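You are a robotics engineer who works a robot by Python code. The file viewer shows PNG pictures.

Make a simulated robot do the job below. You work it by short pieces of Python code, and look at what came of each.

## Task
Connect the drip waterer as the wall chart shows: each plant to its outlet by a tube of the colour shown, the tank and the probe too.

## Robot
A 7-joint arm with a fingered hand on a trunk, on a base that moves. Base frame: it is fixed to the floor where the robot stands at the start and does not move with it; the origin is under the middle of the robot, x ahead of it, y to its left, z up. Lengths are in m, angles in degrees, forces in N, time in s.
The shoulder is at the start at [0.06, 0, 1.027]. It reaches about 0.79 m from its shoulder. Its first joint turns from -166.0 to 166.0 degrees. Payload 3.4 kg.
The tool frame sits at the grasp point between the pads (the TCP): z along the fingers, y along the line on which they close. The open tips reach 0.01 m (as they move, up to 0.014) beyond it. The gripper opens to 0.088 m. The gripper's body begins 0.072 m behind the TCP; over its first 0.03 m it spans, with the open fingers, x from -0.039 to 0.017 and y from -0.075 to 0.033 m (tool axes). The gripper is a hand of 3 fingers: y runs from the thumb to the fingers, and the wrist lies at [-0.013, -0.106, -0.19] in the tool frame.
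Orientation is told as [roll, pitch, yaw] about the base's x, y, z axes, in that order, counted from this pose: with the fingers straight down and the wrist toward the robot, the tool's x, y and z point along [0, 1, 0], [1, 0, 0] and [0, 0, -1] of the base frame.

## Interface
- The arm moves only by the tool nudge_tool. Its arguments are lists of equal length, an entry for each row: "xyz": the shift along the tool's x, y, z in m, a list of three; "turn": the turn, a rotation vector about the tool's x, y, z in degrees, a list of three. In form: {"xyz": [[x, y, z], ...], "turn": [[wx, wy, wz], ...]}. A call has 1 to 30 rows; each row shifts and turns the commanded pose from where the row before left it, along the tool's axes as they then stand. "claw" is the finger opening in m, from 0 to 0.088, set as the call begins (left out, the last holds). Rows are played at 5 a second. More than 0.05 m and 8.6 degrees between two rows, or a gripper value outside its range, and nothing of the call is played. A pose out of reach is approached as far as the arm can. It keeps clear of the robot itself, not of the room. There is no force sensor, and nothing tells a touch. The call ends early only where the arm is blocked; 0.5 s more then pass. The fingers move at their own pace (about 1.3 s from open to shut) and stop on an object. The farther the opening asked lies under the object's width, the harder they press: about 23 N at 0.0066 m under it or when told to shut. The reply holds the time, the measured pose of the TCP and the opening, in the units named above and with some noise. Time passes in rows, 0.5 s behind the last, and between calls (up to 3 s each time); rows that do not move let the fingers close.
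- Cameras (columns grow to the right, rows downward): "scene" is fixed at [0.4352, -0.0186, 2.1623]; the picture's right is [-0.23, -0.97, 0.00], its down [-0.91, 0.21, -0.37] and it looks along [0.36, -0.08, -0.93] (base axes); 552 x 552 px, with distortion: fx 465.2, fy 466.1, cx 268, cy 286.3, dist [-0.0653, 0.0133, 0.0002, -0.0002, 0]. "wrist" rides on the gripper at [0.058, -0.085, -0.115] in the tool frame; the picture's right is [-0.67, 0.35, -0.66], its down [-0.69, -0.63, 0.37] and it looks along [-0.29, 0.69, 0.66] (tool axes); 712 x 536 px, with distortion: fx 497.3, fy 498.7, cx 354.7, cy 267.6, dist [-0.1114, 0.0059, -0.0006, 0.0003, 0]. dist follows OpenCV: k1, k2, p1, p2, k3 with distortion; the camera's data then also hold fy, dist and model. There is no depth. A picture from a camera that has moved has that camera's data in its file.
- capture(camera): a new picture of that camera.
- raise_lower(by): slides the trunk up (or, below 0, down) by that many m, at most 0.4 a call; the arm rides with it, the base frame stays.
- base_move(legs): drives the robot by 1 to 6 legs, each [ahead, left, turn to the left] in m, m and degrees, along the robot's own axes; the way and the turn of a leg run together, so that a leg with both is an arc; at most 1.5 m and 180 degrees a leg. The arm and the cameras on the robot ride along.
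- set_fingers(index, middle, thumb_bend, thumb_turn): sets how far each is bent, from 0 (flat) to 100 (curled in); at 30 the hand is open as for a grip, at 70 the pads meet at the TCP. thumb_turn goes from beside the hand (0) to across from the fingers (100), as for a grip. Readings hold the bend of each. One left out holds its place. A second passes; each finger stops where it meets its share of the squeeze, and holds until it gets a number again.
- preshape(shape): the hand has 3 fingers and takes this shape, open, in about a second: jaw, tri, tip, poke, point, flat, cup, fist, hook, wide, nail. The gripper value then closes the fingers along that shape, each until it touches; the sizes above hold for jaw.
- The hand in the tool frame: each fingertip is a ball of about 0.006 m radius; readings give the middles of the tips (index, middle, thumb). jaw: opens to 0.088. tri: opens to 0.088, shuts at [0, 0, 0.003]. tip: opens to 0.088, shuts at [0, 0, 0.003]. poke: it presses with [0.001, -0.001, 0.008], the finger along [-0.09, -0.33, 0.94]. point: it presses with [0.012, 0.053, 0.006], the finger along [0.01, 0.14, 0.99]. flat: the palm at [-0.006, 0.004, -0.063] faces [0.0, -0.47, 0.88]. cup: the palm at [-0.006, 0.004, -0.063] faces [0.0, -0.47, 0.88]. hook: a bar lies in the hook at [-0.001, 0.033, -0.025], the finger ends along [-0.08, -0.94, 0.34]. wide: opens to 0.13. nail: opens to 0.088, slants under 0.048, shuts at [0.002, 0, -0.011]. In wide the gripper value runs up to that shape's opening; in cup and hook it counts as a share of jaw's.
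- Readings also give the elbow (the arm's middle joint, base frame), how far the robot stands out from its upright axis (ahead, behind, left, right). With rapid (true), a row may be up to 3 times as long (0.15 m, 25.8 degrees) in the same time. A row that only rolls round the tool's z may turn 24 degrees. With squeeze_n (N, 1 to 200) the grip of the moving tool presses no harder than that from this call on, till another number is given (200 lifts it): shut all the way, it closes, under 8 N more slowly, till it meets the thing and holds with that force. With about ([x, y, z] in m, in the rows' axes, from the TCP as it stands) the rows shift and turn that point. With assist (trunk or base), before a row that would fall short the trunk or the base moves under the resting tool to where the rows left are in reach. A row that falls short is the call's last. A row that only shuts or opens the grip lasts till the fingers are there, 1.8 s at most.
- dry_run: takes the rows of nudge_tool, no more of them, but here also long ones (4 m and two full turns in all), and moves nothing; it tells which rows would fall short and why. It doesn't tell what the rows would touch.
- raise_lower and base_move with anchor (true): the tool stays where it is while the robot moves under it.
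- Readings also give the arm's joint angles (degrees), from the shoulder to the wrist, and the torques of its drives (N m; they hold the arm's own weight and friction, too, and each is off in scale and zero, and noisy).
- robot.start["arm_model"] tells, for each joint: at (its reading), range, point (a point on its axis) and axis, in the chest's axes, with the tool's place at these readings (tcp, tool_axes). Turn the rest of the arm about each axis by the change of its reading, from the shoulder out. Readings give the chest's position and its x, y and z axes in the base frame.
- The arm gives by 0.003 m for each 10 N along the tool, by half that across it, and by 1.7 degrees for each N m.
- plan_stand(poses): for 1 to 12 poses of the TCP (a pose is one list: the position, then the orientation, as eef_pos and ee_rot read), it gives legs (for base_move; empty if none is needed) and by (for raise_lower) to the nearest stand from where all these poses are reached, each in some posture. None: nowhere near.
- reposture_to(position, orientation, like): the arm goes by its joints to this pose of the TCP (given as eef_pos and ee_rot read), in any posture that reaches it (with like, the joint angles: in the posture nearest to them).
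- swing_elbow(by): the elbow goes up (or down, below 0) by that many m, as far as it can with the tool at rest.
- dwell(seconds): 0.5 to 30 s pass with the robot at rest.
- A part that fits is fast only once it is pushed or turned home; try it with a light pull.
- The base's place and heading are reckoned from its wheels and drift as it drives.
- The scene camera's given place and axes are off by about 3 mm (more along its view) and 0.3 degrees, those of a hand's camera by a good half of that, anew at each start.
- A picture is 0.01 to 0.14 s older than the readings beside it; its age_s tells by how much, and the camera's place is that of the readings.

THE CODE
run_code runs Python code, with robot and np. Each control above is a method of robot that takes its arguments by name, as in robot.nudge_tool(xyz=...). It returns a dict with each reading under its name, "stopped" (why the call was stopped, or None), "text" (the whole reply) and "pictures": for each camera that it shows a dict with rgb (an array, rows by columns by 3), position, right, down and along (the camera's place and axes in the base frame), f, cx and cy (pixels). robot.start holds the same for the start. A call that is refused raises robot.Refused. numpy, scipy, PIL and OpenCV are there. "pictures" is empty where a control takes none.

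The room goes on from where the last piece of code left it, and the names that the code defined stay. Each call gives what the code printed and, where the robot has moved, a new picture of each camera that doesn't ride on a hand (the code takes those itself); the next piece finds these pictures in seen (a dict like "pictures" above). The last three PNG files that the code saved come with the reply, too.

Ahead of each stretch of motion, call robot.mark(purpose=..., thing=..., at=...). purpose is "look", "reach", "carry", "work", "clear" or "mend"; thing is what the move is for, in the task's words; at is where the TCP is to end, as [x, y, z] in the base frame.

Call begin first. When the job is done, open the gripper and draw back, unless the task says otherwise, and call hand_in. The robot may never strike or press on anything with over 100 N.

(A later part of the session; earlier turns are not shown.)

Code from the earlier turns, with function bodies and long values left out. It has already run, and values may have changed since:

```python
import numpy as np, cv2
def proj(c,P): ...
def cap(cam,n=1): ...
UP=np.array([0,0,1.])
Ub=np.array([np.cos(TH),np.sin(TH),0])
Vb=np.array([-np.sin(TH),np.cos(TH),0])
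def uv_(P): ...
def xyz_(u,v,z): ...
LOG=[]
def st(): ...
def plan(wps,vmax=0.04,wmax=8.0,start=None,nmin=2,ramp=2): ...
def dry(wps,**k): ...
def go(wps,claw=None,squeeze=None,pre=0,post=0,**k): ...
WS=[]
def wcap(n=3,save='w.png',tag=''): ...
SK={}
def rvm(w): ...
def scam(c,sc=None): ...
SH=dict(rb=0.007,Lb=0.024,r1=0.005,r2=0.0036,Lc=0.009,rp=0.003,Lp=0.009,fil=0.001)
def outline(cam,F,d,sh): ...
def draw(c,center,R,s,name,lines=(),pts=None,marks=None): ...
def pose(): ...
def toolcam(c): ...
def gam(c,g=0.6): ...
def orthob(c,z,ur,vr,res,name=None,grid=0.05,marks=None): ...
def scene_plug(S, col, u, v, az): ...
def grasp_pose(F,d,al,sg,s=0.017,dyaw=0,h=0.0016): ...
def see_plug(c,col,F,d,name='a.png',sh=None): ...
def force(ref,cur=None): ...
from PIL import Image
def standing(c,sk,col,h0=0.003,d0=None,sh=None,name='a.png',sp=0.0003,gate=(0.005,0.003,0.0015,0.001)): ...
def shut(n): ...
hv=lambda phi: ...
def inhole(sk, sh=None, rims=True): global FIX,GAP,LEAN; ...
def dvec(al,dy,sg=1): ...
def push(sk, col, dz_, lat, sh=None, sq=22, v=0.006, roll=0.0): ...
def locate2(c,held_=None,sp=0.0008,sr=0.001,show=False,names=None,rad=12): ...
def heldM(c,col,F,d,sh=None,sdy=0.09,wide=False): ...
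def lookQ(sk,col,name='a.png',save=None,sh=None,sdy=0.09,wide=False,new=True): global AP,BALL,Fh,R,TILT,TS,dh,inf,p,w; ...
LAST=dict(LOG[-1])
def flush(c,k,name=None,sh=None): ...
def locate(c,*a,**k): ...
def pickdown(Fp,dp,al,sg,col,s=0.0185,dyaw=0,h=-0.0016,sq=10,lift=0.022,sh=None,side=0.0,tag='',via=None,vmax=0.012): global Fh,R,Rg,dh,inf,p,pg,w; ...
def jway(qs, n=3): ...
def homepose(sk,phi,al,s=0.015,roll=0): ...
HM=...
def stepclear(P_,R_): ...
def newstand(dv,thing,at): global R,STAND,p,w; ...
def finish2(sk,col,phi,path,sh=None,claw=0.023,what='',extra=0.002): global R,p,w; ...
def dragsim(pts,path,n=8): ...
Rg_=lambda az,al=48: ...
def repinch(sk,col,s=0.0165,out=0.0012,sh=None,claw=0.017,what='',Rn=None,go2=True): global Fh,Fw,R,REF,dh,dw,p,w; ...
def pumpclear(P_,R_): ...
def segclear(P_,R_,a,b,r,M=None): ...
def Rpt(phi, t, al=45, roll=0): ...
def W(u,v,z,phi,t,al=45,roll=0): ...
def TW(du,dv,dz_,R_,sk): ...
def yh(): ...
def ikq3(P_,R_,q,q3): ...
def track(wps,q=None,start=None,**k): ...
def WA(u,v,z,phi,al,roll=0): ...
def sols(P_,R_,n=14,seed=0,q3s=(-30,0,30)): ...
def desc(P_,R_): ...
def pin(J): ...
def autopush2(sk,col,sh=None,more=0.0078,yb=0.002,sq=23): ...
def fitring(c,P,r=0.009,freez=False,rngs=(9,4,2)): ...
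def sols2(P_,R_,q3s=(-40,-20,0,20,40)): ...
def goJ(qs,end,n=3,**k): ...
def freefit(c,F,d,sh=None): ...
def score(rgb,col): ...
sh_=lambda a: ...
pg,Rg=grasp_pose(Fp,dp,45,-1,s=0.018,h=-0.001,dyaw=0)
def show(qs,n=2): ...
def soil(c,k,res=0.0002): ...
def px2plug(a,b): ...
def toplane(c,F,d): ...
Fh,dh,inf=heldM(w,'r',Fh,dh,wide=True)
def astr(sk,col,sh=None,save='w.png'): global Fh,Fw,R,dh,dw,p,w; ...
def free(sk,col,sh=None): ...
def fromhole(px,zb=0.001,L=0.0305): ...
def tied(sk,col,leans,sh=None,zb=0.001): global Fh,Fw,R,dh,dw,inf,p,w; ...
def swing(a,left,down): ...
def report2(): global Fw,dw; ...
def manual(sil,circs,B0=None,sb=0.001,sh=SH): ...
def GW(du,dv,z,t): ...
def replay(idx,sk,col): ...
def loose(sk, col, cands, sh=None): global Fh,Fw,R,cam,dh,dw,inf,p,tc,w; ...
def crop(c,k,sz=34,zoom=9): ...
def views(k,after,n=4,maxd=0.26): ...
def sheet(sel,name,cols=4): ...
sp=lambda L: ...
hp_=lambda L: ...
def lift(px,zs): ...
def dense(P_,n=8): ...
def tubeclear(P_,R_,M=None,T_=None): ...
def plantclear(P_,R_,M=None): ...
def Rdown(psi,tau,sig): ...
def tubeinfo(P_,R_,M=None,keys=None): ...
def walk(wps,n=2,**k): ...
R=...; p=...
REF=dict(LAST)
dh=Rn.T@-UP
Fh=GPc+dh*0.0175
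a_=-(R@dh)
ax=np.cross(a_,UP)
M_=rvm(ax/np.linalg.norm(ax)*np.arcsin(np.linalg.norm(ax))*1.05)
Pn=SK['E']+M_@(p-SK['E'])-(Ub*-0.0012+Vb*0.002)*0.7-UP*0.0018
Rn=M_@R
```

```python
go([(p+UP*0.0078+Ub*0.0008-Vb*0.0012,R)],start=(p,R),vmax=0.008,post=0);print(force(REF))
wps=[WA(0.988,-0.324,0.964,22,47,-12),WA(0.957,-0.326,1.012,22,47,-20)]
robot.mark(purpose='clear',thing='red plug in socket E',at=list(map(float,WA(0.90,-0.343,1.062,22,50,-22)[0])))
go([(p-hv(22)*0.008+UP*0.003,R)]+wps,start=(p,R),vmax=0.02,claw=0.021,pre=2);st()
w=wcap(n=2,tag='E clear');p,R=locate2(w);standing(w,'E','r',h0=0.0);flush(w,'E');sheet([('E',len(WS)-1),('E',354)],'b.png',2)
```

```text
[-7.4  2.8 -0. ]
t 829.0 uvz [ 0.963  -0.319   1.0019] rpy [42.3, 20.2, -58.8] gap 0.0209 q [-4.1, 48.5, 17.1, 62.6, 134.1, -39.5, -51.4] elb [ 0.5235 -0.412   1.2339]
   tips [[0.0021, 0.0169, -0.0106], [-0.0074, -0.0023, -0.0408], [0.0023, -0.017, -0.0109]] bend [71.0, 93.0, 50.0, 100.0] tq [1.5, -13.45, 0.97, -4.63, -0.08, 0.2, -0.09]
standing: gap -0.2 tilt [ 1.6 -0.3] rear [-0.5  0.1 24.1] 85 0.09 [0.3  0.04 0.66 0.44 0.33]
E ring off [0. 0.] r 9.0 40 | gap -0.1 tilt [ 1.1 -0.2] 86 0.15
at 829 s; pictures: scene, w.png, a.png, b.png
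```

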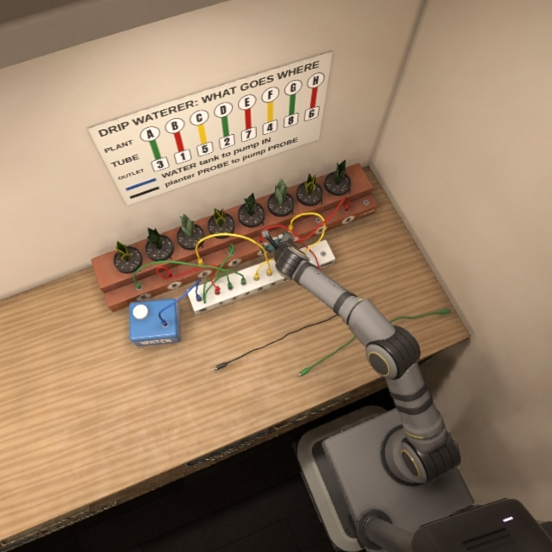

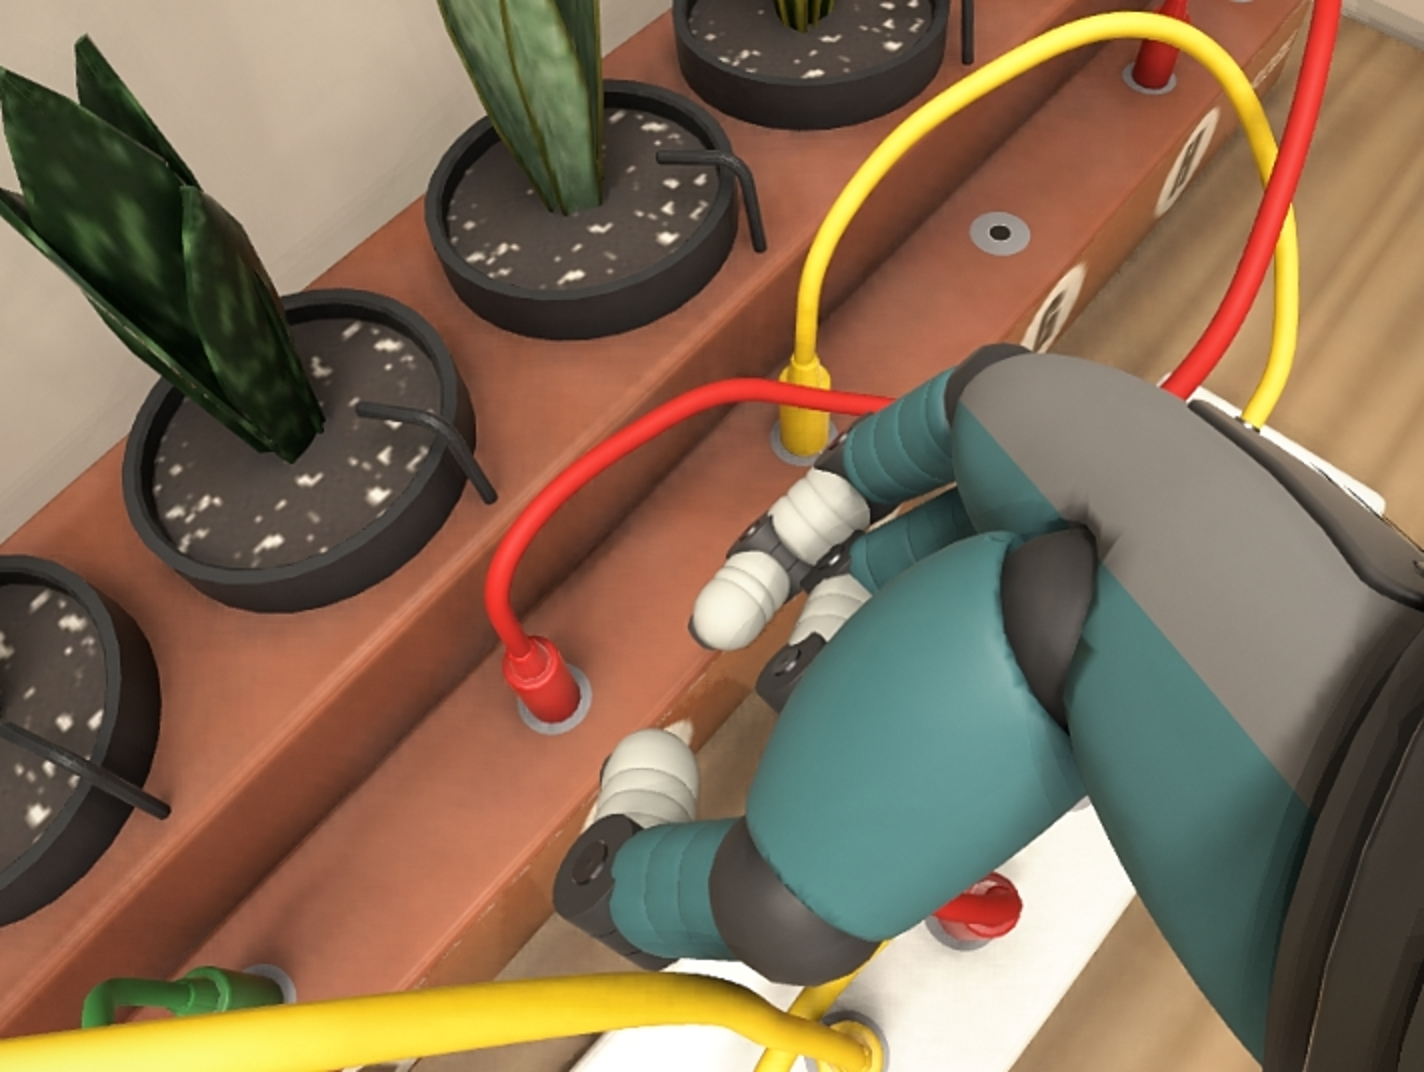

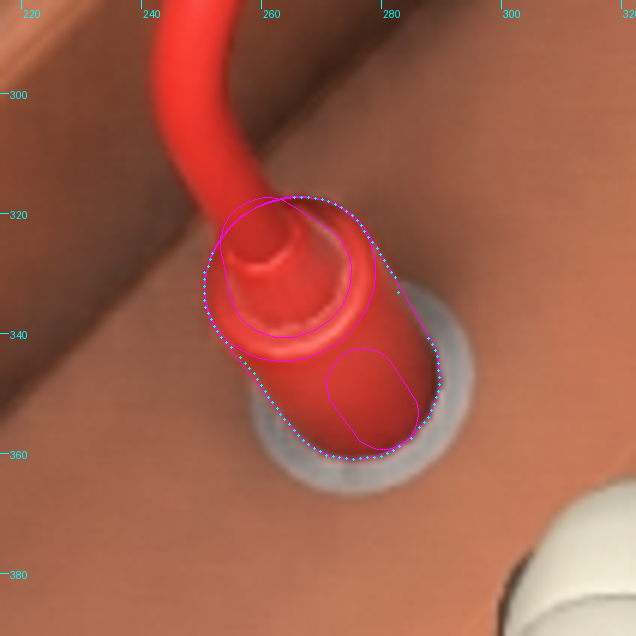

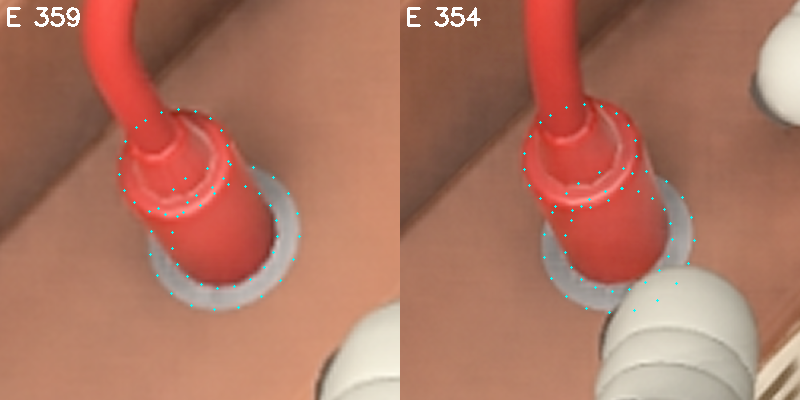

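```python
S=scam(cap('scene',6));orthob(S,0.886,(0.5,1.1),(-0.8,-0.0),0.0007,'o.png')
Fp,dp=scene_plug(S,'g',0.612,-0.278,97)
for al,dy_ in ((45,0),(45,8),(45,-8)):
    pg_,Rg0=grasp_pose(Fp,dp,al,-1,s=0.018,h=-0.0015,dyaw=dy_);print(al,dy_,desc(pg_,Rg0));sols2(pg_,Rg0,q3s=(-60,-40,-20,0,20))
for a in ((20,50,-10),(20,55,-20),(30,55,0)):
    P_,R_=homepose('G',a[0],a[1],roll=a[2]);print(a,desc(P_,R_));sols2(P_,R_)
for l in LOG[-95:-75]: print(l['clock'],np.round(l['joint angles']).astype(int),np.round(uv_(np.array(l['eef_pos'])),3),l['robot x, y, heading'])
```

```text
plug [ 0.6132 -0.2864  0.8862] az 101
45 0 pos [ 0.615 -0.292  0.884] phi -79 roll -0 plugdown 0 cam [ 0.719 -0.386  0.918] tank 0.321 pump 0.129
   [[-51, -60, 68, 116, 120], [-38, -40, 54, 103, 128], [-23, -20, 42, 94, 136], [-7, 0, 31, 88, 144], [9, 20, 19, 84, 153]]
   [[-51, -60, 248, -116, -60], [-38, -40, 234, -103, -52], [-23, -20, 222, -94, -44], [-7, 0, 211, -88, -36], [9, 20, 199, -84, -27]]
45 8 pos [ 0.615 -0.292  0.884] phi -71 roll 0 plugdown 0 cam [ 0.732 -0.371  0.918] tank 0.316 pump 0.120
   [[-51, -60, 63, 117, 116], [-39, -40, 49, 105, 125], [-25, -20, 38, 97, 133], [-9, 0, 27, 92, 142], [6, 20, 15, 88, 151]]
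   [[-51, -60, 243, -117, -64], [-39, -40, 229, -105, -55], [-25, -20, 218, -97, -47], [-9, 0, 207, -92, -38], [6, 20, 195, -88, -29]]
45 -8 pos [ 0.615 -0.292  0.884] phi -87 roll 0 plugdown 0 cam [ 0.705 -0.4    0.918] tank 0.325 pump 0.141
   [[-51, -60, 72, 114, 124], [-37, -40, 58, 100, 131], [-22, -20, 46, 91, 138], [-5, 0, 36, 84, 146], [11, 20, 24, 79, 155]]
   [[-51, -60, 252, -114, -56], [-37, -40, 238, -100, -49], [-22, -20, 226, -91, -42], [-5, 0, 216, -84, -34], [11, 20, 204, -79, -25]]
(20, 50, -10) pos [ 1.009 -0.505  0.945] phi 20 roll -10 plugdown 81 cam [ 0.964 -0.454  1.073] tank 0.407 pump 0.045
   [[-12, -40, 29, 30, 77], [-5, -20, 0, 28, 90], [3, 0, -29, 30, 103], [11, 20, -54, 34, 112], [19, 40, -75, 40, 117]]
   [[-12, -40, 209, -30, -103], [-5, -20, 180, -28, -90], [3, 0, 151, -30, -77], [11, 20, 126, -34, -68], [19, 40, 105, -40, -63]]
(20, 55, -20) pos [ 1.009 -0.505  0.945] phi 20 roll -20 plugdown 70 cam [ 0.982 -0.473  1.084] tank 0.410 pump 0.045
   [[1, -40, 35, 53, 79], [3, -20, 14, 52, 81], [5, 0, -8, 52, 84], [8, 20, -29, 52, 87], [10, 40, -50, 54, 89]]
   [[1, -40, 215, -53, -101], [3, -20, 14, 52, 81], [5, 0, 172, -52, -96], [8, 20, 151, -52, -93], [10, 40, 130, -54, -91]]
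(30, 55, 0) pos [ 1.009 -0.505  0.945] phi 30 roll 0 plugdown 80 cam [ 0.954 -0.439  1.062] tank 0.392 pump 0.042
   [[-14, -40, 30, 23, 61], [-6, -20, -5, 22, 80], [3, 0, -36, 24, 96], [12, 20, -62, 29, 106], [20, 40, -83, 36, 110]]
   [[-14, -40, 30, 23, 61], [-6, -20, 175, -22, -100], [3, 0, 144, -24, -84], [12, 20, 118, -29, -74], [20, 40, 97, -36, -70]]
647.4 [ 10  60  15  60 -86  27 146] [ 1.006 -0.133  0.943] [0.2522, -0.0132, 9.1]
648.7 [ 10  61  14  60 -87  26 148] [ 1.007 -0.135  0.936] [0.2522, -0.0133, 9.1]
649.4 [ 10  61  14  60 -87  26 149] [ 1.007 -0.133  0.936] [0.2522, -0.0132, 9.1]
650.2 [  9  61  14  61 -88  26 149] [ 1.006 -0.133  0.936] [0.2522, -0.0132, 9.1]
651.3 [ 10  60  14  61 -87  26 148] [ 1.007 -0.133  0.937] [0.2522, -0.0133, 9.1]
655.0 [ 20  24  20  94 -76  25 140] [ 0.903 -0.145  1.079] [0.2522, -0.0132, 9.1]
658.8 [   2   29   32  126 -102   62   81] [ 0.717 -0.026  0.916] [0.2522, -0.0132, 9.1]
660.4 [   4   33   28  129 -116   58   89] [ 0.721 -0.047  0.88 ] [0.2522, -0.0132, 9.1]
661.3 [   4   33   28  128 -116   58   89] [ 0.722 -0.046  0.881] [0.2523, -0.0132, 9.1]
662.6 [   5   29   29  129 -112   56   86] [ 0.722 -0.045  0.898] [0.2522, -0.0133, 9.1]
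669.0 [ 84  44  58 119  -5 -21  29] [ 0.799 -0.248  0.97 ] [0.2522, -0.0132, 9.1]
671.7 [ 22  50  44  99  70 -72  12] [ 0.868 -0.085  0.95 ] [0.2522, -0.0132, 9.1]
674.6 [ 18  57  40  87  63 -67  10] [ 0.92  -0.092  0.939] [0.2522, -0.0132, 9.1]
677.0 [ 21  62  46  72  81 -60 -35] [ 0.938 -0.092  0.919] [0.2523, -0.0133, 9.1]
678.6 [ 21  62  46  72  81 -60 -35] [ 0.936 -0.094  0.919] [0.2523, -0.0133, 9.1]
680.1 [ 21  62  46  72  81 -60 -34] [ 0.938 -0.093  0.916] [0.2522, -0.0132, 9.1]
682.0 [ 22  60  47  73  82 -61 -36] [ 0.935 -0.092  0.934] [0.2522, -0.0132, 9.1]
686.3 [ 81  38  30 109  30   0 -27] [ 0.646 -0.435  0.887] [0.2522, -0.0132, 9.1]
687.9 [ 82  39  31 108  30  -1 -27] [ 0.647 -0.435  0.88 ] [0.2522, -0.0132, 9.1]
694.3 [ 12  59   3  62  28 106 153] [ 0.726 -0.031  0.916] [0.2522, -0.0132, 9.1]
at 829 s; pictures: o.png
```

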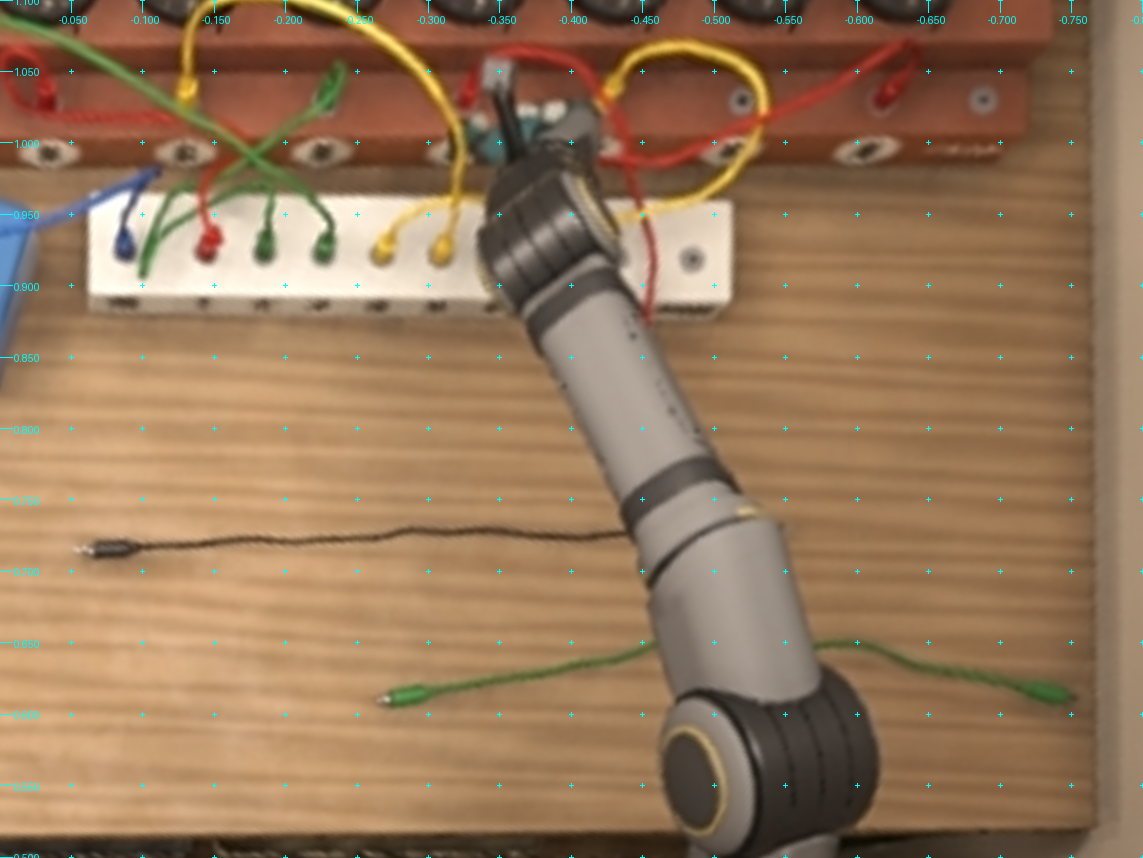

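```python
pg_,Rg0=grasp_pose(Fp,dp,45,-1,s=0.018,h=-0.0015,dyaw=0);ph=pg_+UP*0.04-dp*0.012
qh,e=ikq3(ph,Rg0,[0,35,0,100,30,90,150],0);print(qh.round(),e)
wa=[WA(0.905,-0.343,1.06,22,50,-20),WA(0.84,-0.345,1.075,20,48,-10)]
T_=track(wa,start=(p,R));qa=T_[-1,:7];print(qa.round())
qm=(qa+qh)/2
qs=[qa,qa*0.67+qh*0.33,qa*0.33+qh*0.67,qh];show(qs,3)
```

```text
[ -6.  41.   0.  96.  30.  93. 146.] 1.1102230246251565e-13
[ -7.  17.  13. 101. 122. -38. -35.]
[ -7  17  13 101 122 -38 -35] pos [ 0.84  -0.345  1.075] phi 20 roll -10 plugdown 82 cam [ 0.792 -0.296  1.202] low 0.187 dR 0.32
[ -7  19  12 100 112 -24 -15] pos [ 0.873 -0.32   1.084] phi 25 roll -19 plugdown 69 cam [ 0.801 -0.302  1.209] low 0.187 dR 0.36
[ -7  22  10 100 102  -9   5] pos [ 0.887 -0.289  1.086] phi 34 roll -31 plugdown 53 cam [ 0.808 -0.309  1.205] low 0.179 dR 0.39
[-6 25  9 99 92  5 25] pos [ 0.884 -0.257  1.076] phi 44 roll -45 plugdown 38 cam [ 0.815 -0.316  1.189] low 0.162 dR 0.40
[-6 27  7 99 81 20 45] pos [ 0.866 -0.231  1.054] phi 54 roll -62 plugdown 24 cam [ 0.823 -0.321  1.16 ] low 0.134 dR 0.39
[-6 30  6 98 71 34 65] pos [ 0.833 -0.214  1.024] phi 51 roll -81 plugdown 10 cam [ 0.826 -0.323  1.119] low 0.099 dR 0.36
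[-6 33  4 97 61 49 85] pos [ 0.788 -0.211  0.988] phi -83 roll -76 plugdown -1 cam [ 0.82  -0.326  1.071] low 0.064 dR 0.32
[ -6  35   3  97  50  64 105] pos [ 0.734 -0.225  0.955] phi -84 roll -52 plugdown -8 cam [ 0.798 -0.337  1.021] low 0.040 dR 0.27
[ -6  38   1  96  40  78 126] pos [ 0.675 -0.256  0.931] phi -81 roll -26 plugdown -8 cam [ 0.763 -0.361  0.98 ] low 0.033 dR 0.21
[ -6  41   0  96  30  93 146] pos [ 0.617 -0.304  0.924] phi -79 roll 0 plugdown 0 cam [ 0.722 -0.398  0.958] low 0.038 dR 0.14
at 829 s; pictures: none, as the robot has not moved
```

```python
qs=[qa,[-7,14,9,108,85,-22,6],[-7,14,5,111,52,0,46],[-6,24,2,107,36,45,98],qh];show(qs,2)
J=jway(qs,3);wps=wa+[(P_,R_) for qq,P_,R_ in J[1:-1]]+[(ph,Rg0)]
T_=track(wps,start=(p,R),vmax=0.04,wmax=8);print(T_.round().astype(int))
x_,t_,poses=plan(wps,start=(p,R));print([tubeinfo(P_,R_) for P_,R_ in poses[:8]])
```

```text
[ -7  17  13 101 122 -38 -35] pos [ 0.84  -0.345  1.075] phi 20 roll -10 plugdown 82 cam [ 0.792 -0.296  1.202] low 0.187 dR 0.32
[ -7  15  11 105 101 -30 -13] pos [ 0.857 -0.354  1.099] phi 23 roll -8 plugdown 79 cam [ 0.782 -0.31   1.215] low 0.208 dR 0.35
[ -7  14   9 108  81 -20  10] pos [ 0.864 -0.34   1.107] phi 29 roll -11 plugdown 70 cam [ 0.773 -0.317  1.218] low 0.211 dR 0.37
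[ -7  14   6 111  61  -8  33] pos [ 0.856 -0.319  1.092] phi 38 roll -18 plugdown 64 cam [ 0.768 -0.322  1.207] low 0.192 dR 0.36
[ -7  15   4 111  48   7  55] pos [ 0.834 -0.299  1.064] phi 39 roll -35 plugdown 53 cam [ 0.773 -0.333  1.191] low 0.157 dR 0.33
[ -6  19   3 109  41  26  78] pos [ 0.796 -0.285  1.006] phi 21 roll -59 plugdown 34 cam [ 0.785 -0.347  1.137] low 0.093 dR 0.28
[ -6  25   2 107  36  47 101] pos [ 0.738 -0.282  0.953] phi -43 roll -61 plugdown 15 cam [ 0.782 -0.363  1.065] low 0.039 dR 0.23
[ -6  32   1 102  32  69 123] pos [ 0.676 -0.288  0.925] phi -71 roll -34 plugdown 3 cam [ 0.759 -0.379  1.002] low 0.025 dR 0.18
[ -6  41   0  96  30  93 146] pos [ 0.617 -0.304  0.924] phi -79 roll 0 plugdown 0 cam [ 0.722 -0.398  0.958] low 0.038 dR 0.14
[[ -3  45  18  66 135 -40 -53   0]
 [  0  39  19  72 137 -40 -54   0]
 [  1  30  19  83 136 -39 -52   0]
 [ -4  20  15  96 129 -37 -42   0]
 [ -8  16  11 103 117 -36 -29   0]
 [-10  15   8 105 105 -30 -16   0]
 [-11  14   5 107  91 -23   0   0]
 [-10  14   5 109  76 -15  17   0]
 [ -5  14   8 110  67  -8  27   0]
 [-12  14   0 111  72   0  27   0]
 [-21  15 -11 111  64   8  42   0]
 [-26  16 -17 110  58  15  53   0]
 [-27  17 -19 110  56  21  60   0]
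 [-28  19 -21 109  54  27  67   0]
 [-28  21 -22 109  52  33  73   0]
 [-28  22 -23 108  51  39  78   0]
 [-29  24 -23 108  50  44  84   0]
 [-29  26 -24 107  49  50  90   0]
 [-28  27 -24 106  48  55  95   0]
 [-28  29 -25 105  47  61 101   0]
 [-28  31 -25 104  46  66 106   0]
 [-28  33 -25 103  45  72 111   0]
 [-28  35 -26 102  44  77 116   0]
 [-27  37 -26 100  44  82 121   0]
 [-27  39 -26  99  43  88 126   0]
 [-27  41 -26  97  42  93 131   0]
 [-26  43 -26  96  42  98 134   0]
 [-26  44 -26  96  42 100 136   0]]
['C5 -6 part[2, -41, -22] push[-0.8, 0.6, 0.2]; H6 -6 part[-12, 24, -54] push[-0.7, -0.6, -0.4]', 'H6 -4 part[-11, 32, -30] push[0.1, -0.8, -0.6]', '', '', '', '', '', '']
at 829 s; pictures: none, as the robot has not moved
```

```python
qs=[qa,[-7,14,9,108,85,-22,6],[-7,13,5,111,52,0,46],[-6,21,2,107,36,45,98],qh]
J=jway(qs,3);wps=wa+[(P_,R_) for qq,P_,R_ in J[1:-1]]+[(ph,Rg0)]
r=dry(wps,start=(p,R))
if 'every row' in r['text']:
    go(wps[:1],start=(p,R),vmax=0.03,post=0) if False else None
    robot.mark(purpose='reach',thing='green tube for G, left plug',at=list(map(float,pg_)))
    go(wps,start=(p,R),claw=0.024);st()
    w=wcap(n=2,tag='G2 L hover');p,R=locate(w);Fp,dp=see_plug(w,'g',Fp,dp);freefit(w,Fp,dp)
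    S=scam(cap('scene',4));orthob(S,0.886,(0.5,1.1),(-0.8,-0.0),0.0007,'o.png')
```

```text
28 rows: every row is in reach
fingertips at the last pose, as now bent (base frame): [[0.64, -0.201, 0.925], [0.664, -0.208, 0.953], [0.672, -0.19, 0.925]]
t 835.0 uvz [ 0.6134 -0.2952  0.9188] rpy [-44.9, 0.2, -159.3] gap 0.0237 q [-30.4, 44.9, -31.7, 96.1, 44.3, 101.6, 133.7] elb [ 0.4921 -0.3486  1.2521]
   tips [[0.0026, 0.0187, -0.0102], [-0.0067, -0.0027, -0.0402], [0.0023, -0.0195, -0.0107]] bend [70.0, 93.0, 50.0, 100.0] tq [1.67, -10.17, -2.16, -3.43, 0.12, 0.71, 0.06]
seen [ 0.6135 -0.2845  0.8862] az 102.7 el -0.9 moved [-0.1  1.9 -0.2] h 6.4 82 0.2
free fit [ 0.6135 -0.2845  0.8863] shift [ 0.  -0.1  0. ]
at 835 s; pictures: scene, w.png, a.png, o.png
```

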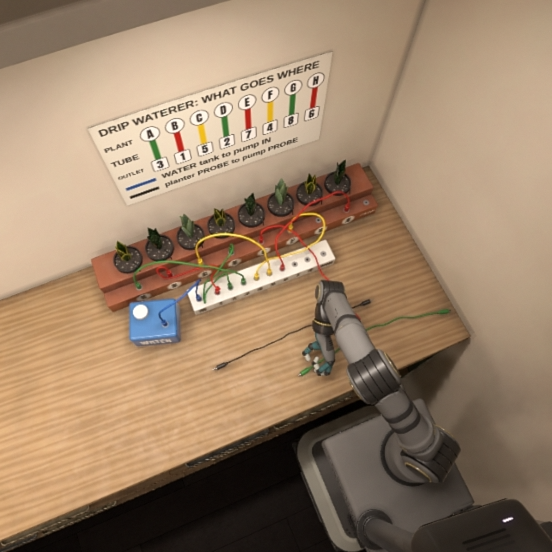

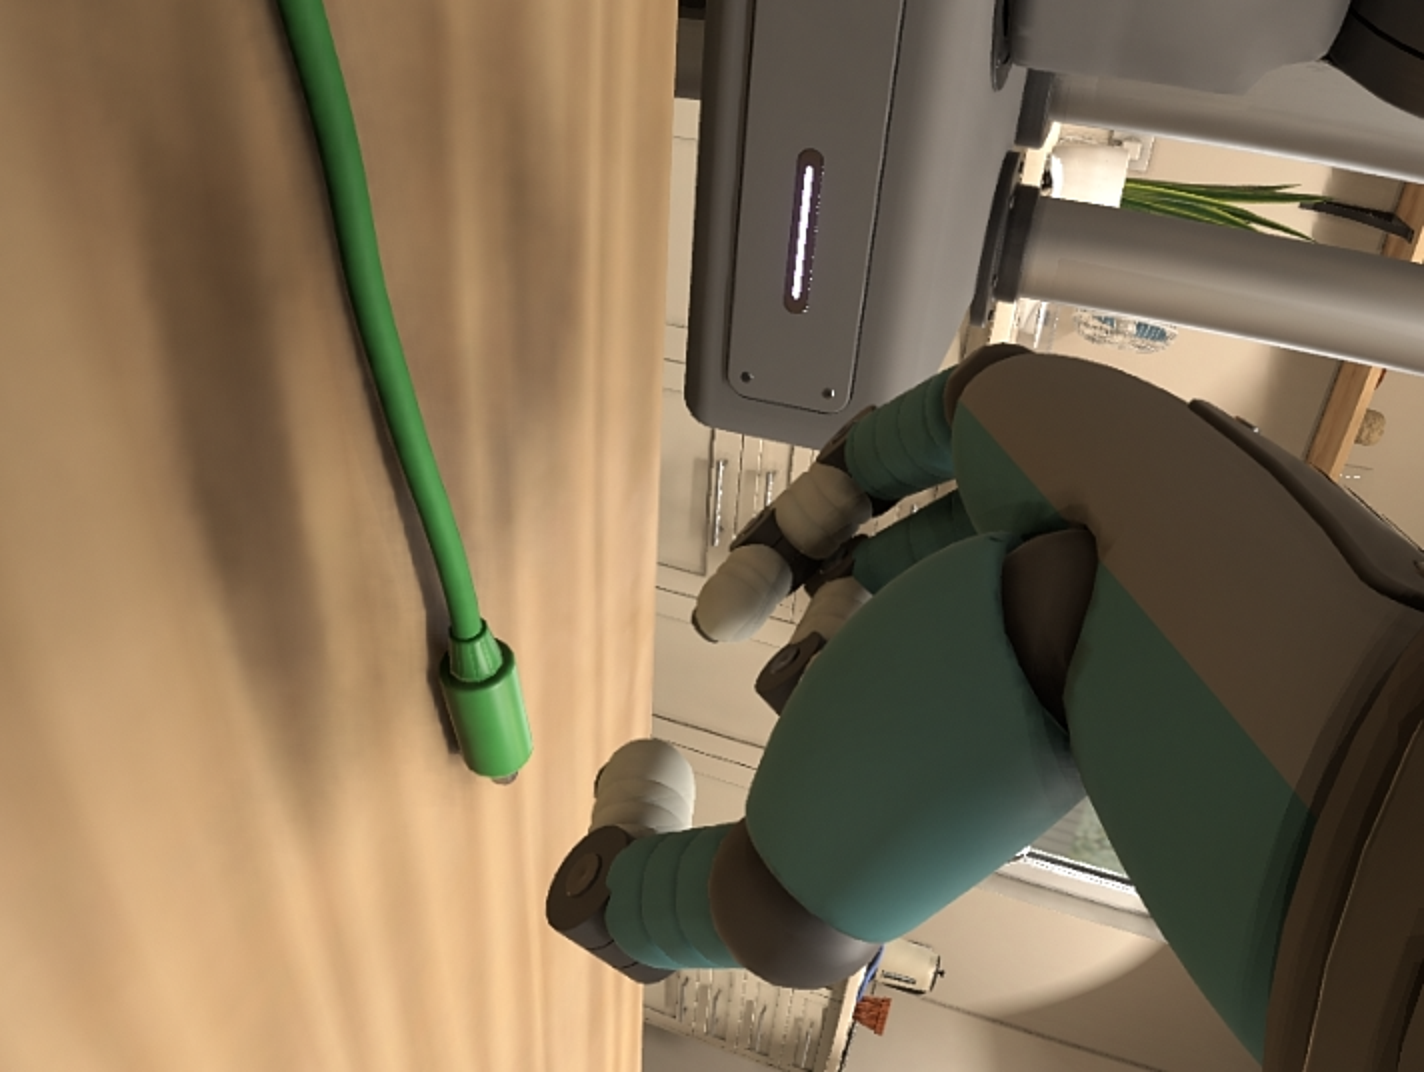

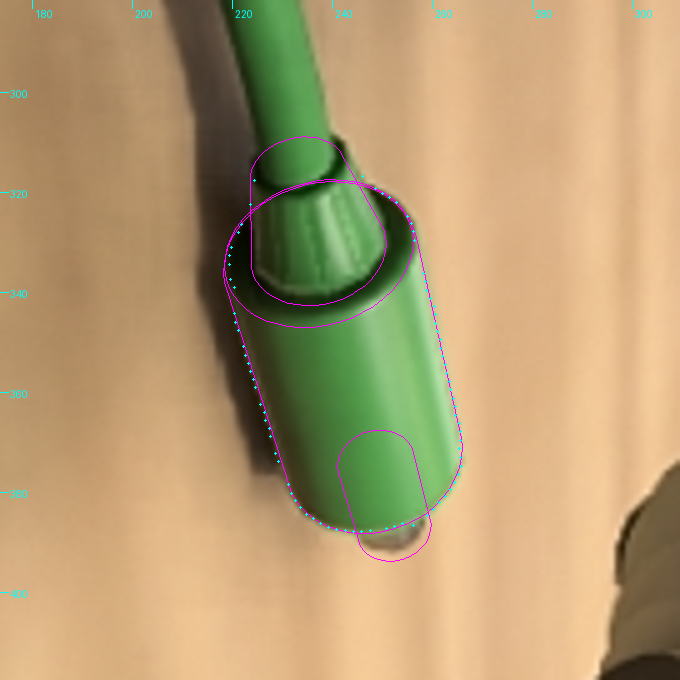

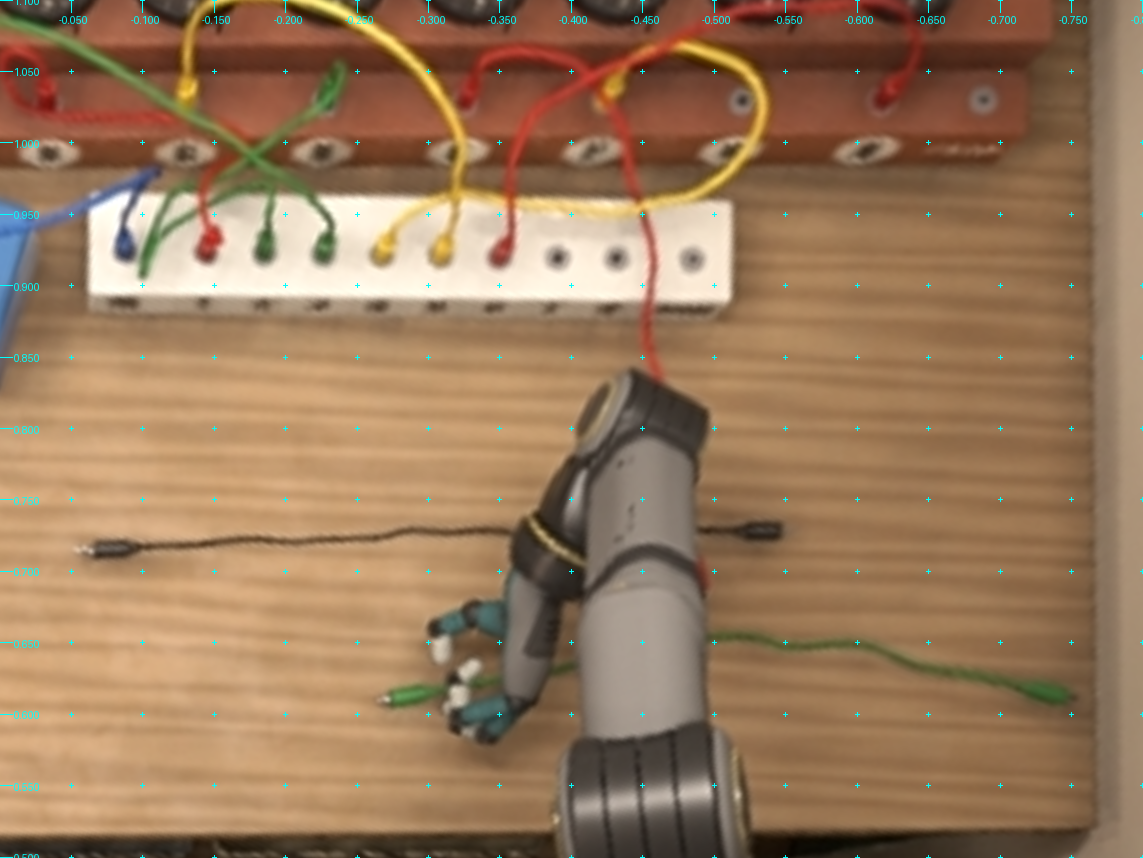

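```python
pickdown(Fp,dp,45,-1,'g',s=0.018,h=-0.0022,sq=13,dyaw=0,tag='G2 L')
Image.fromarray(w['rgb']).resize((1424,1072),Image.BICUBIC).save('w.png')
```

```text
down force [ 0.9  0.3 -9.6] closed [  3.8   0.3 -11.1] gap 0.0182
t 839.1 uvz [ 0.6098 -0.2795  0.8979] rpy [-45.2, -0.2, -158.1] gap 0.0091 q [-31.1, 47.8, -29.4, 95.1, 45.6, 99.5, 133.9] elb [ 0.4992 -0.3428  1.2394]
   tips [[0.0026, 0.0108, -0.0107], [-0.007, -0.0029, -0.0463], [0.0027, -0.0112, -0.0117]] bend [73.0, 98.0, 50.0, 100.0] tq [1.48, -10.74, -2.13, -3.08, 0.12, 0.71, -0.01]
held al 41.1 dy 0.043 s -18.6 out 2.8 n 46 med 0.12 scores [44, 43, 41, 33, 24, 2] x idx 2.6 thumb 2.7
at 839 s; pictures: scene, a.png, w.png
```

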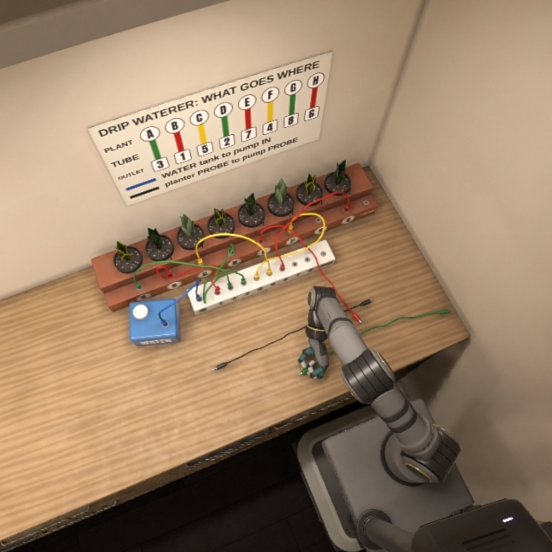

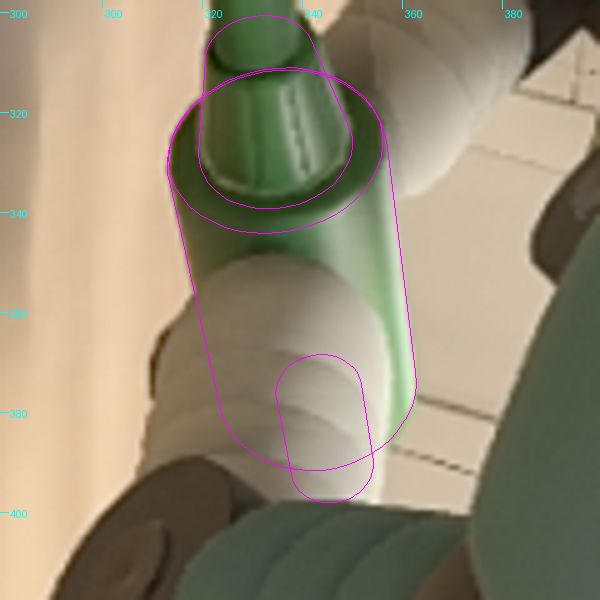

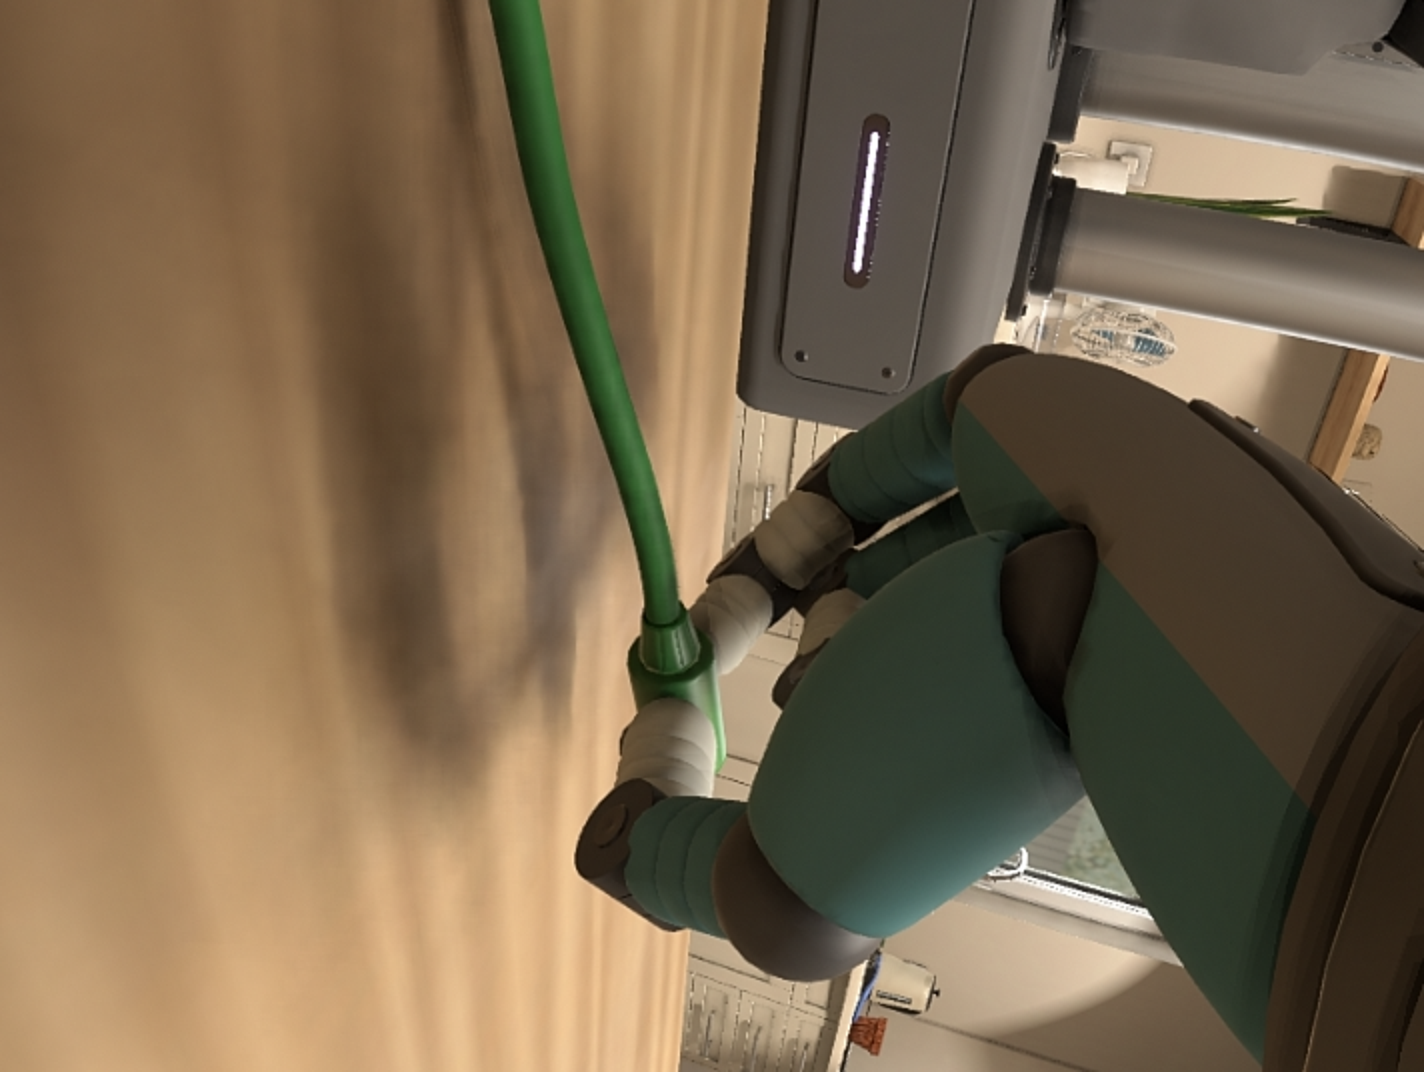

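```python
def shut_full(sq,ref,lim=0.0102):
    shut(sq)
    for i in range(4):
        print('  gap',LAST['finger_gap'],force(ref))
        if LAST['finger_gap']<lim: break
        p0,R0=pose();go([(p0+UP*(0.0006 if i else 0.0),R0)],vmax=0.004,post=0)
def lifted(col,al,s,tag,sh=None,lift=0.022):
    global w,p,R,Fh,dh,inf
    p0,R0=pose();go([(p0+UP*lift,R0)],vmax=0.012);st()
    w=wcap(n=2,tag=tag+' lifted',save='w.png');p,R=locate(w)
    d0=dvec(al,0,-1);mid=(w['tips'][0]+w['tips'][2])/2
    Fh,dh,inf=heldM(w,col,mid+d0*(s-0.001),d0,sh=sh);tc=toolcam(w)
    draw(gam(w,0.7),proj(tc,Fh-dh*0.009),60,5,'a.png',outline(tc,Fh,dh,sh or SH))
ref=dict(LAST)
robot.mark(purpose='mend',thing='regrip the green plug on the bench',at=list(map(float,pg)))
go([(p-UP*0.0172,R)],start=(p,R),vmax=0.012,post=0);print(force(ref))
go([(p-UP*0.003+dp*0.0005,R)],start=(p,R),vmax=0.004,claw=0.016,pre=1,post=0);print(force(ref),LAST['finger_gap'])
shut_full(18,ref)
lifted('g',45,0.018,'G2 L')
```

```text
[ 0.1  0.3 -1.5]
[-0.7 -0.4 -4.8] 0.0162
  gap 0.0099 [ 0.5  0.3 -1.1]
t 844.4 uvz [ 0.61   -0.278   0.9013] rpy [-45.1, -0.2, -158.0] gap 0.0082 q [-31.0, 47.3, -29.1, 95.1, 45.4, 99.6, 134.3] elb [ 0.5024 -0.3436  1.2386]
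   tips [[0.0021, 0.01, -0.0097], [-0.0069, -0.0018, -0.0484], [0.0005, -0.0115, -0.0127]] bend [74.0, 100.0, 50.0, 100.0] tq [1.46, -11.18, -2.09, -2.86, 0.09, 0.66, -0.02]
held al 43.9 dy 0.046 s -18.4 out 1.3 n 50 med 0.13 scores [44, 43, 30, 25, 25, 15] x idx 2.1 thumb 0.5
at 844 s; pictures: scene, w.png, a.png
```

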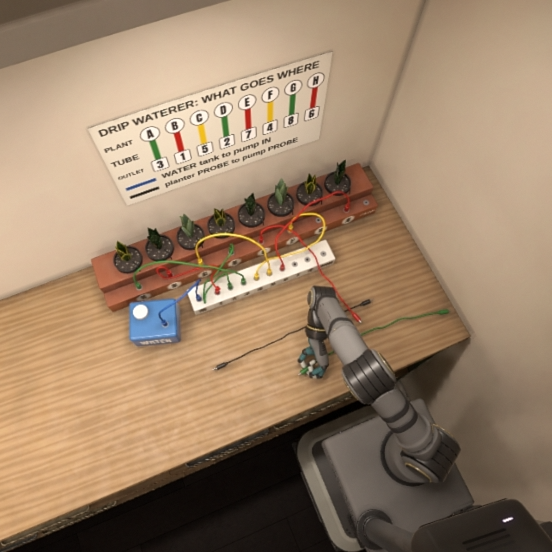

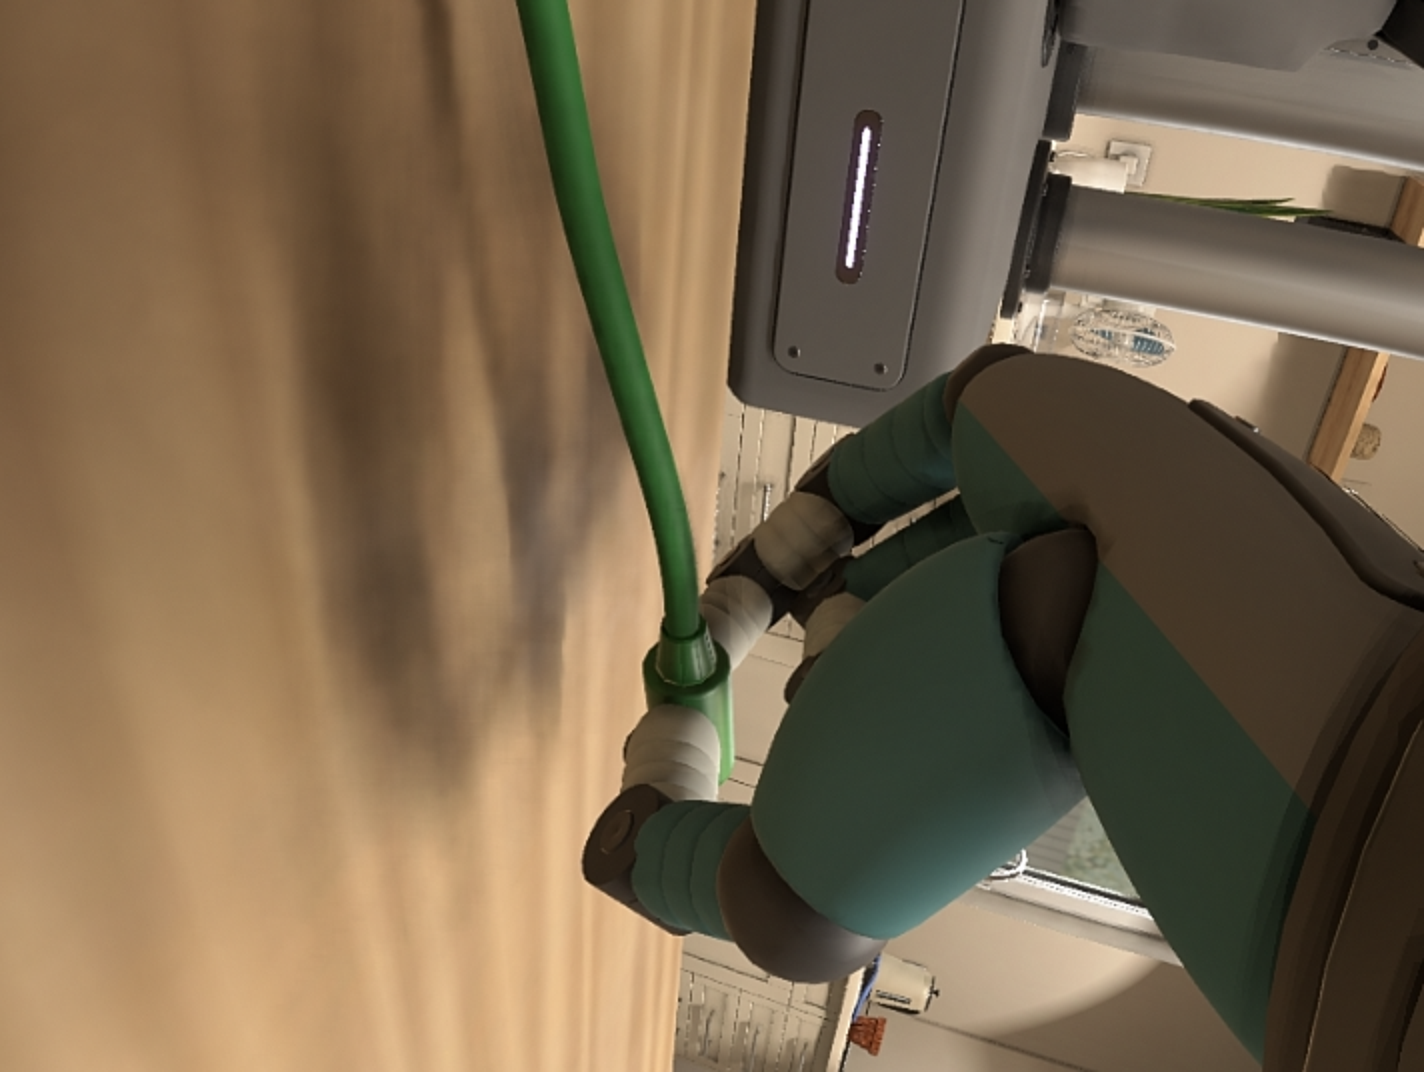

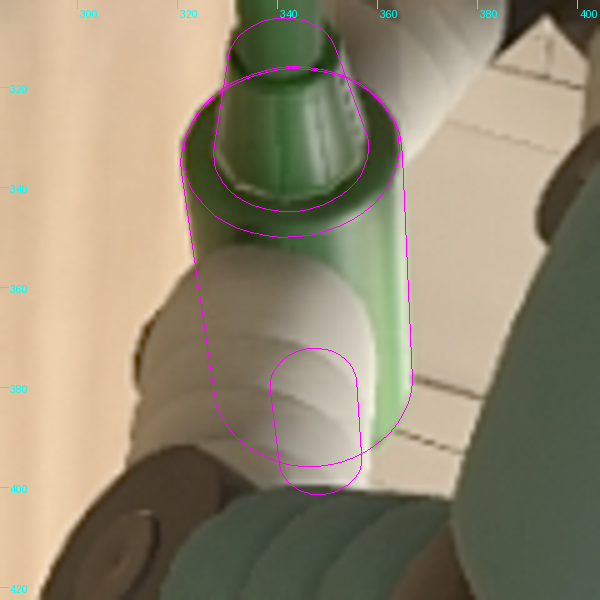

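```python
wps=[W(0.618,-0.31,0.945,-62,0.18),W(0.635,-0.365,1.0,-35,0.5),W(0.68,-0.45,1.035,-8,0.8),WA(0.77,-0.52,1.035,12,50,-5),WA(0.84,-0.53,1.03,18,50,-8)]
T_=track(wps,start=(p,R));print(T_[::2].round().astype(int))
x_,t_,poses=plan(wps,start=(p,R))
for P_,R_ in poses[::2]: print(desc(P_,R_)[:-22],'dfar %.2f'%np.linalg.norm(P_-xyz_(0.615,-0.72,0.886)))
P_,R_=homepose('G',22,52,roll=-5);print(track(wps+[(P_+UP*0.06-hv(22)*0.04,R_),(P_,R_)],start=(p,R))[-3:].round())
```

```text
[[-33  46 -30  95  43 100 135   0]
 [-39  42 -33  92  32 101 138   0]
 [-46  37 -36  93  19  98 139   0]
 [-53  31 -40  97   6  93 140   0]
 [-61  24 -43 103  -8  86 142   0]
 [-68  13 -47 114 -26  75 147   0]
 [-72   2 -51 124 -47  64 154   0]
 [-66  -2 -58 129 -64  43 153   0]
 [-45  14 -53 120 -48  13 132   0]
 [-17  20 -28 108 -29  12 108   0]]
pos [ 0.614 -0.291  0.913] phi -75 roll -0 plugdown 1 cam [ 0.723 -0.378  0.952] dfar 0.44
pos [ 0.617 -0.305  0.937] phi -66 roll -0 plugdown 11 cam [ 0.736 -0.363  0.996] dfar 0.42
pos [ 0.621 -0.323  0.962] phi -55 roll -1 plugdown 23 cam [ 0.74  -0.348  1.041] dfar 0.41
pos [ 0.628 -0.345  0.984] phi -44 roll -1 plugdown 35 cam [ 0.736 -0.335  1.081] dfar 0.39
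pos [ 0.637 -0.371  1.004] phi -33 roll -1 plugdown 46 cam [ 0.725 -0.329  1.111] dfar 0.37
pos [ 0.652 -0.405  1.023] phi -21 roll -2 plugdown 58 cam [ 0.708 -0.34   1.14 ] dfar 0.34
pos [ 0.675 -0.443  1.035] phi -10 roll -0 plugdown 69 cam [ 0.695 -0.362  1.153] dfar 0.31
pos [ 0.722 -0.493  1.035] phi 3 roll -3 plugdown 78 cam [ 0.706 -0.416  1.157] dfar 0.29
pos [ 0.792 -0.525  1.034] phi 14 roll -6 plugdown 83 cam [ 0.751 -0.461  1.158] dfar 0.30
pos [ 0.84 -0.53  1.03] phi 18 roll -8 plugdown 82 cam [ 0.796 -0.474  1.156] dfar 0.33
[[ -2.  55. -11.  57. -21.  26.  97.   0.]
 [ -3.  61. -11.  51. -21.  27.  98.   0.]
 [ -3.  64. -11.  48. -21.  27.  99.   0.]]
at 844 s; pictures: none, as the robot has not moved
```

```python
wps=[W(0.635,-0.31,0.945,-62,0.18),W(0.69,-0.36,0.995,-35,0.5),W(0.755,-0.44,1.025,-8,0.8),WA(0.81,-0.505,1.03,10,52,-6),WA(0.845,-0.53,1.03,18,52,-8)]
T_=track(wps,start=(p,R));print(T_[::2].round().astype(int))
x_,t_,poses=plan(wps,start=(p,R))
for P_,R_ in poses[::2]: print(desc(P_,R_)[:-22],'dfar %.2f'%np.linalg.norm(P_-xyz_(0.615,-0.72,0.886)),tubeinfo(P_,R_,HM))
```

```text
[[-32  46 -30  94  43 100 135   0]
 [-37  45 -33  88  32 102 138   0]
 [-42  43 -36  85  21 102 138   0]
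 [-48  41 -39  84   9  98 137   0]
 [-53  38 -42  87  -2  89 135   0]
 [-59  31 -47  96 -14  74 135   0]
 [-63  26 -53 106 -27  56 138   0]
 [-59  21 -57 113 -36  33 134   0]
 [-30  21 -39 108 -26  16 110   0]]
pos [ 0.616 -0.292  0.914] phi -75 roll -0 plugdown 1 cam [ 0.725 -0.378  0.952] dfar 0.44 
pos [ 0.629 -0.305  0.937] phi -66 roll -0 plugdown 11 cam [ 0.748 -0.364  0.996] dfar 0.42 
pos [ 0.648 -0.322  0.96 ] phi -55 roll -1 plugdown 23 cam [ 0.767 -0.347  1.04 ] dfar 0.41 
pos [ 0.67  -0.341  0.981] phi -44 roll -2 plugdown 35 cam [ 0.779 -0.332  1.077] dfar 0.39 
pos [ 0.695 -0.365  0.998] phi -33 roll -0 plugdown 46 cam [ 0.783 -0.323  1.105] dfar 0.38 
pos [ 0.72  -0.396  1.013] phi -22 roll -2 plugdown 57 cam [ 0.777 -0.331  1.13 ] dfar 0.36 
pos [ 0.748 -0.432  1.024] phi -10 roll -1 plugdown 68 cam [ 0.77  -0.351  1.142] dfar 0.34 
pos [ 0.784 -0.477  1.029] phi 2 roll -4 plugdown 77 cam [ 0.77  -0.402  1.152] dfar 0.33 
pos [ 0.832 -0.521  1.03 ] phi 15 roll -7 plugdown 81 cam [ 0.794 -0.46   1.156] dfar 0.33
at 844 s; pictures: none, as the robot has not moved
```

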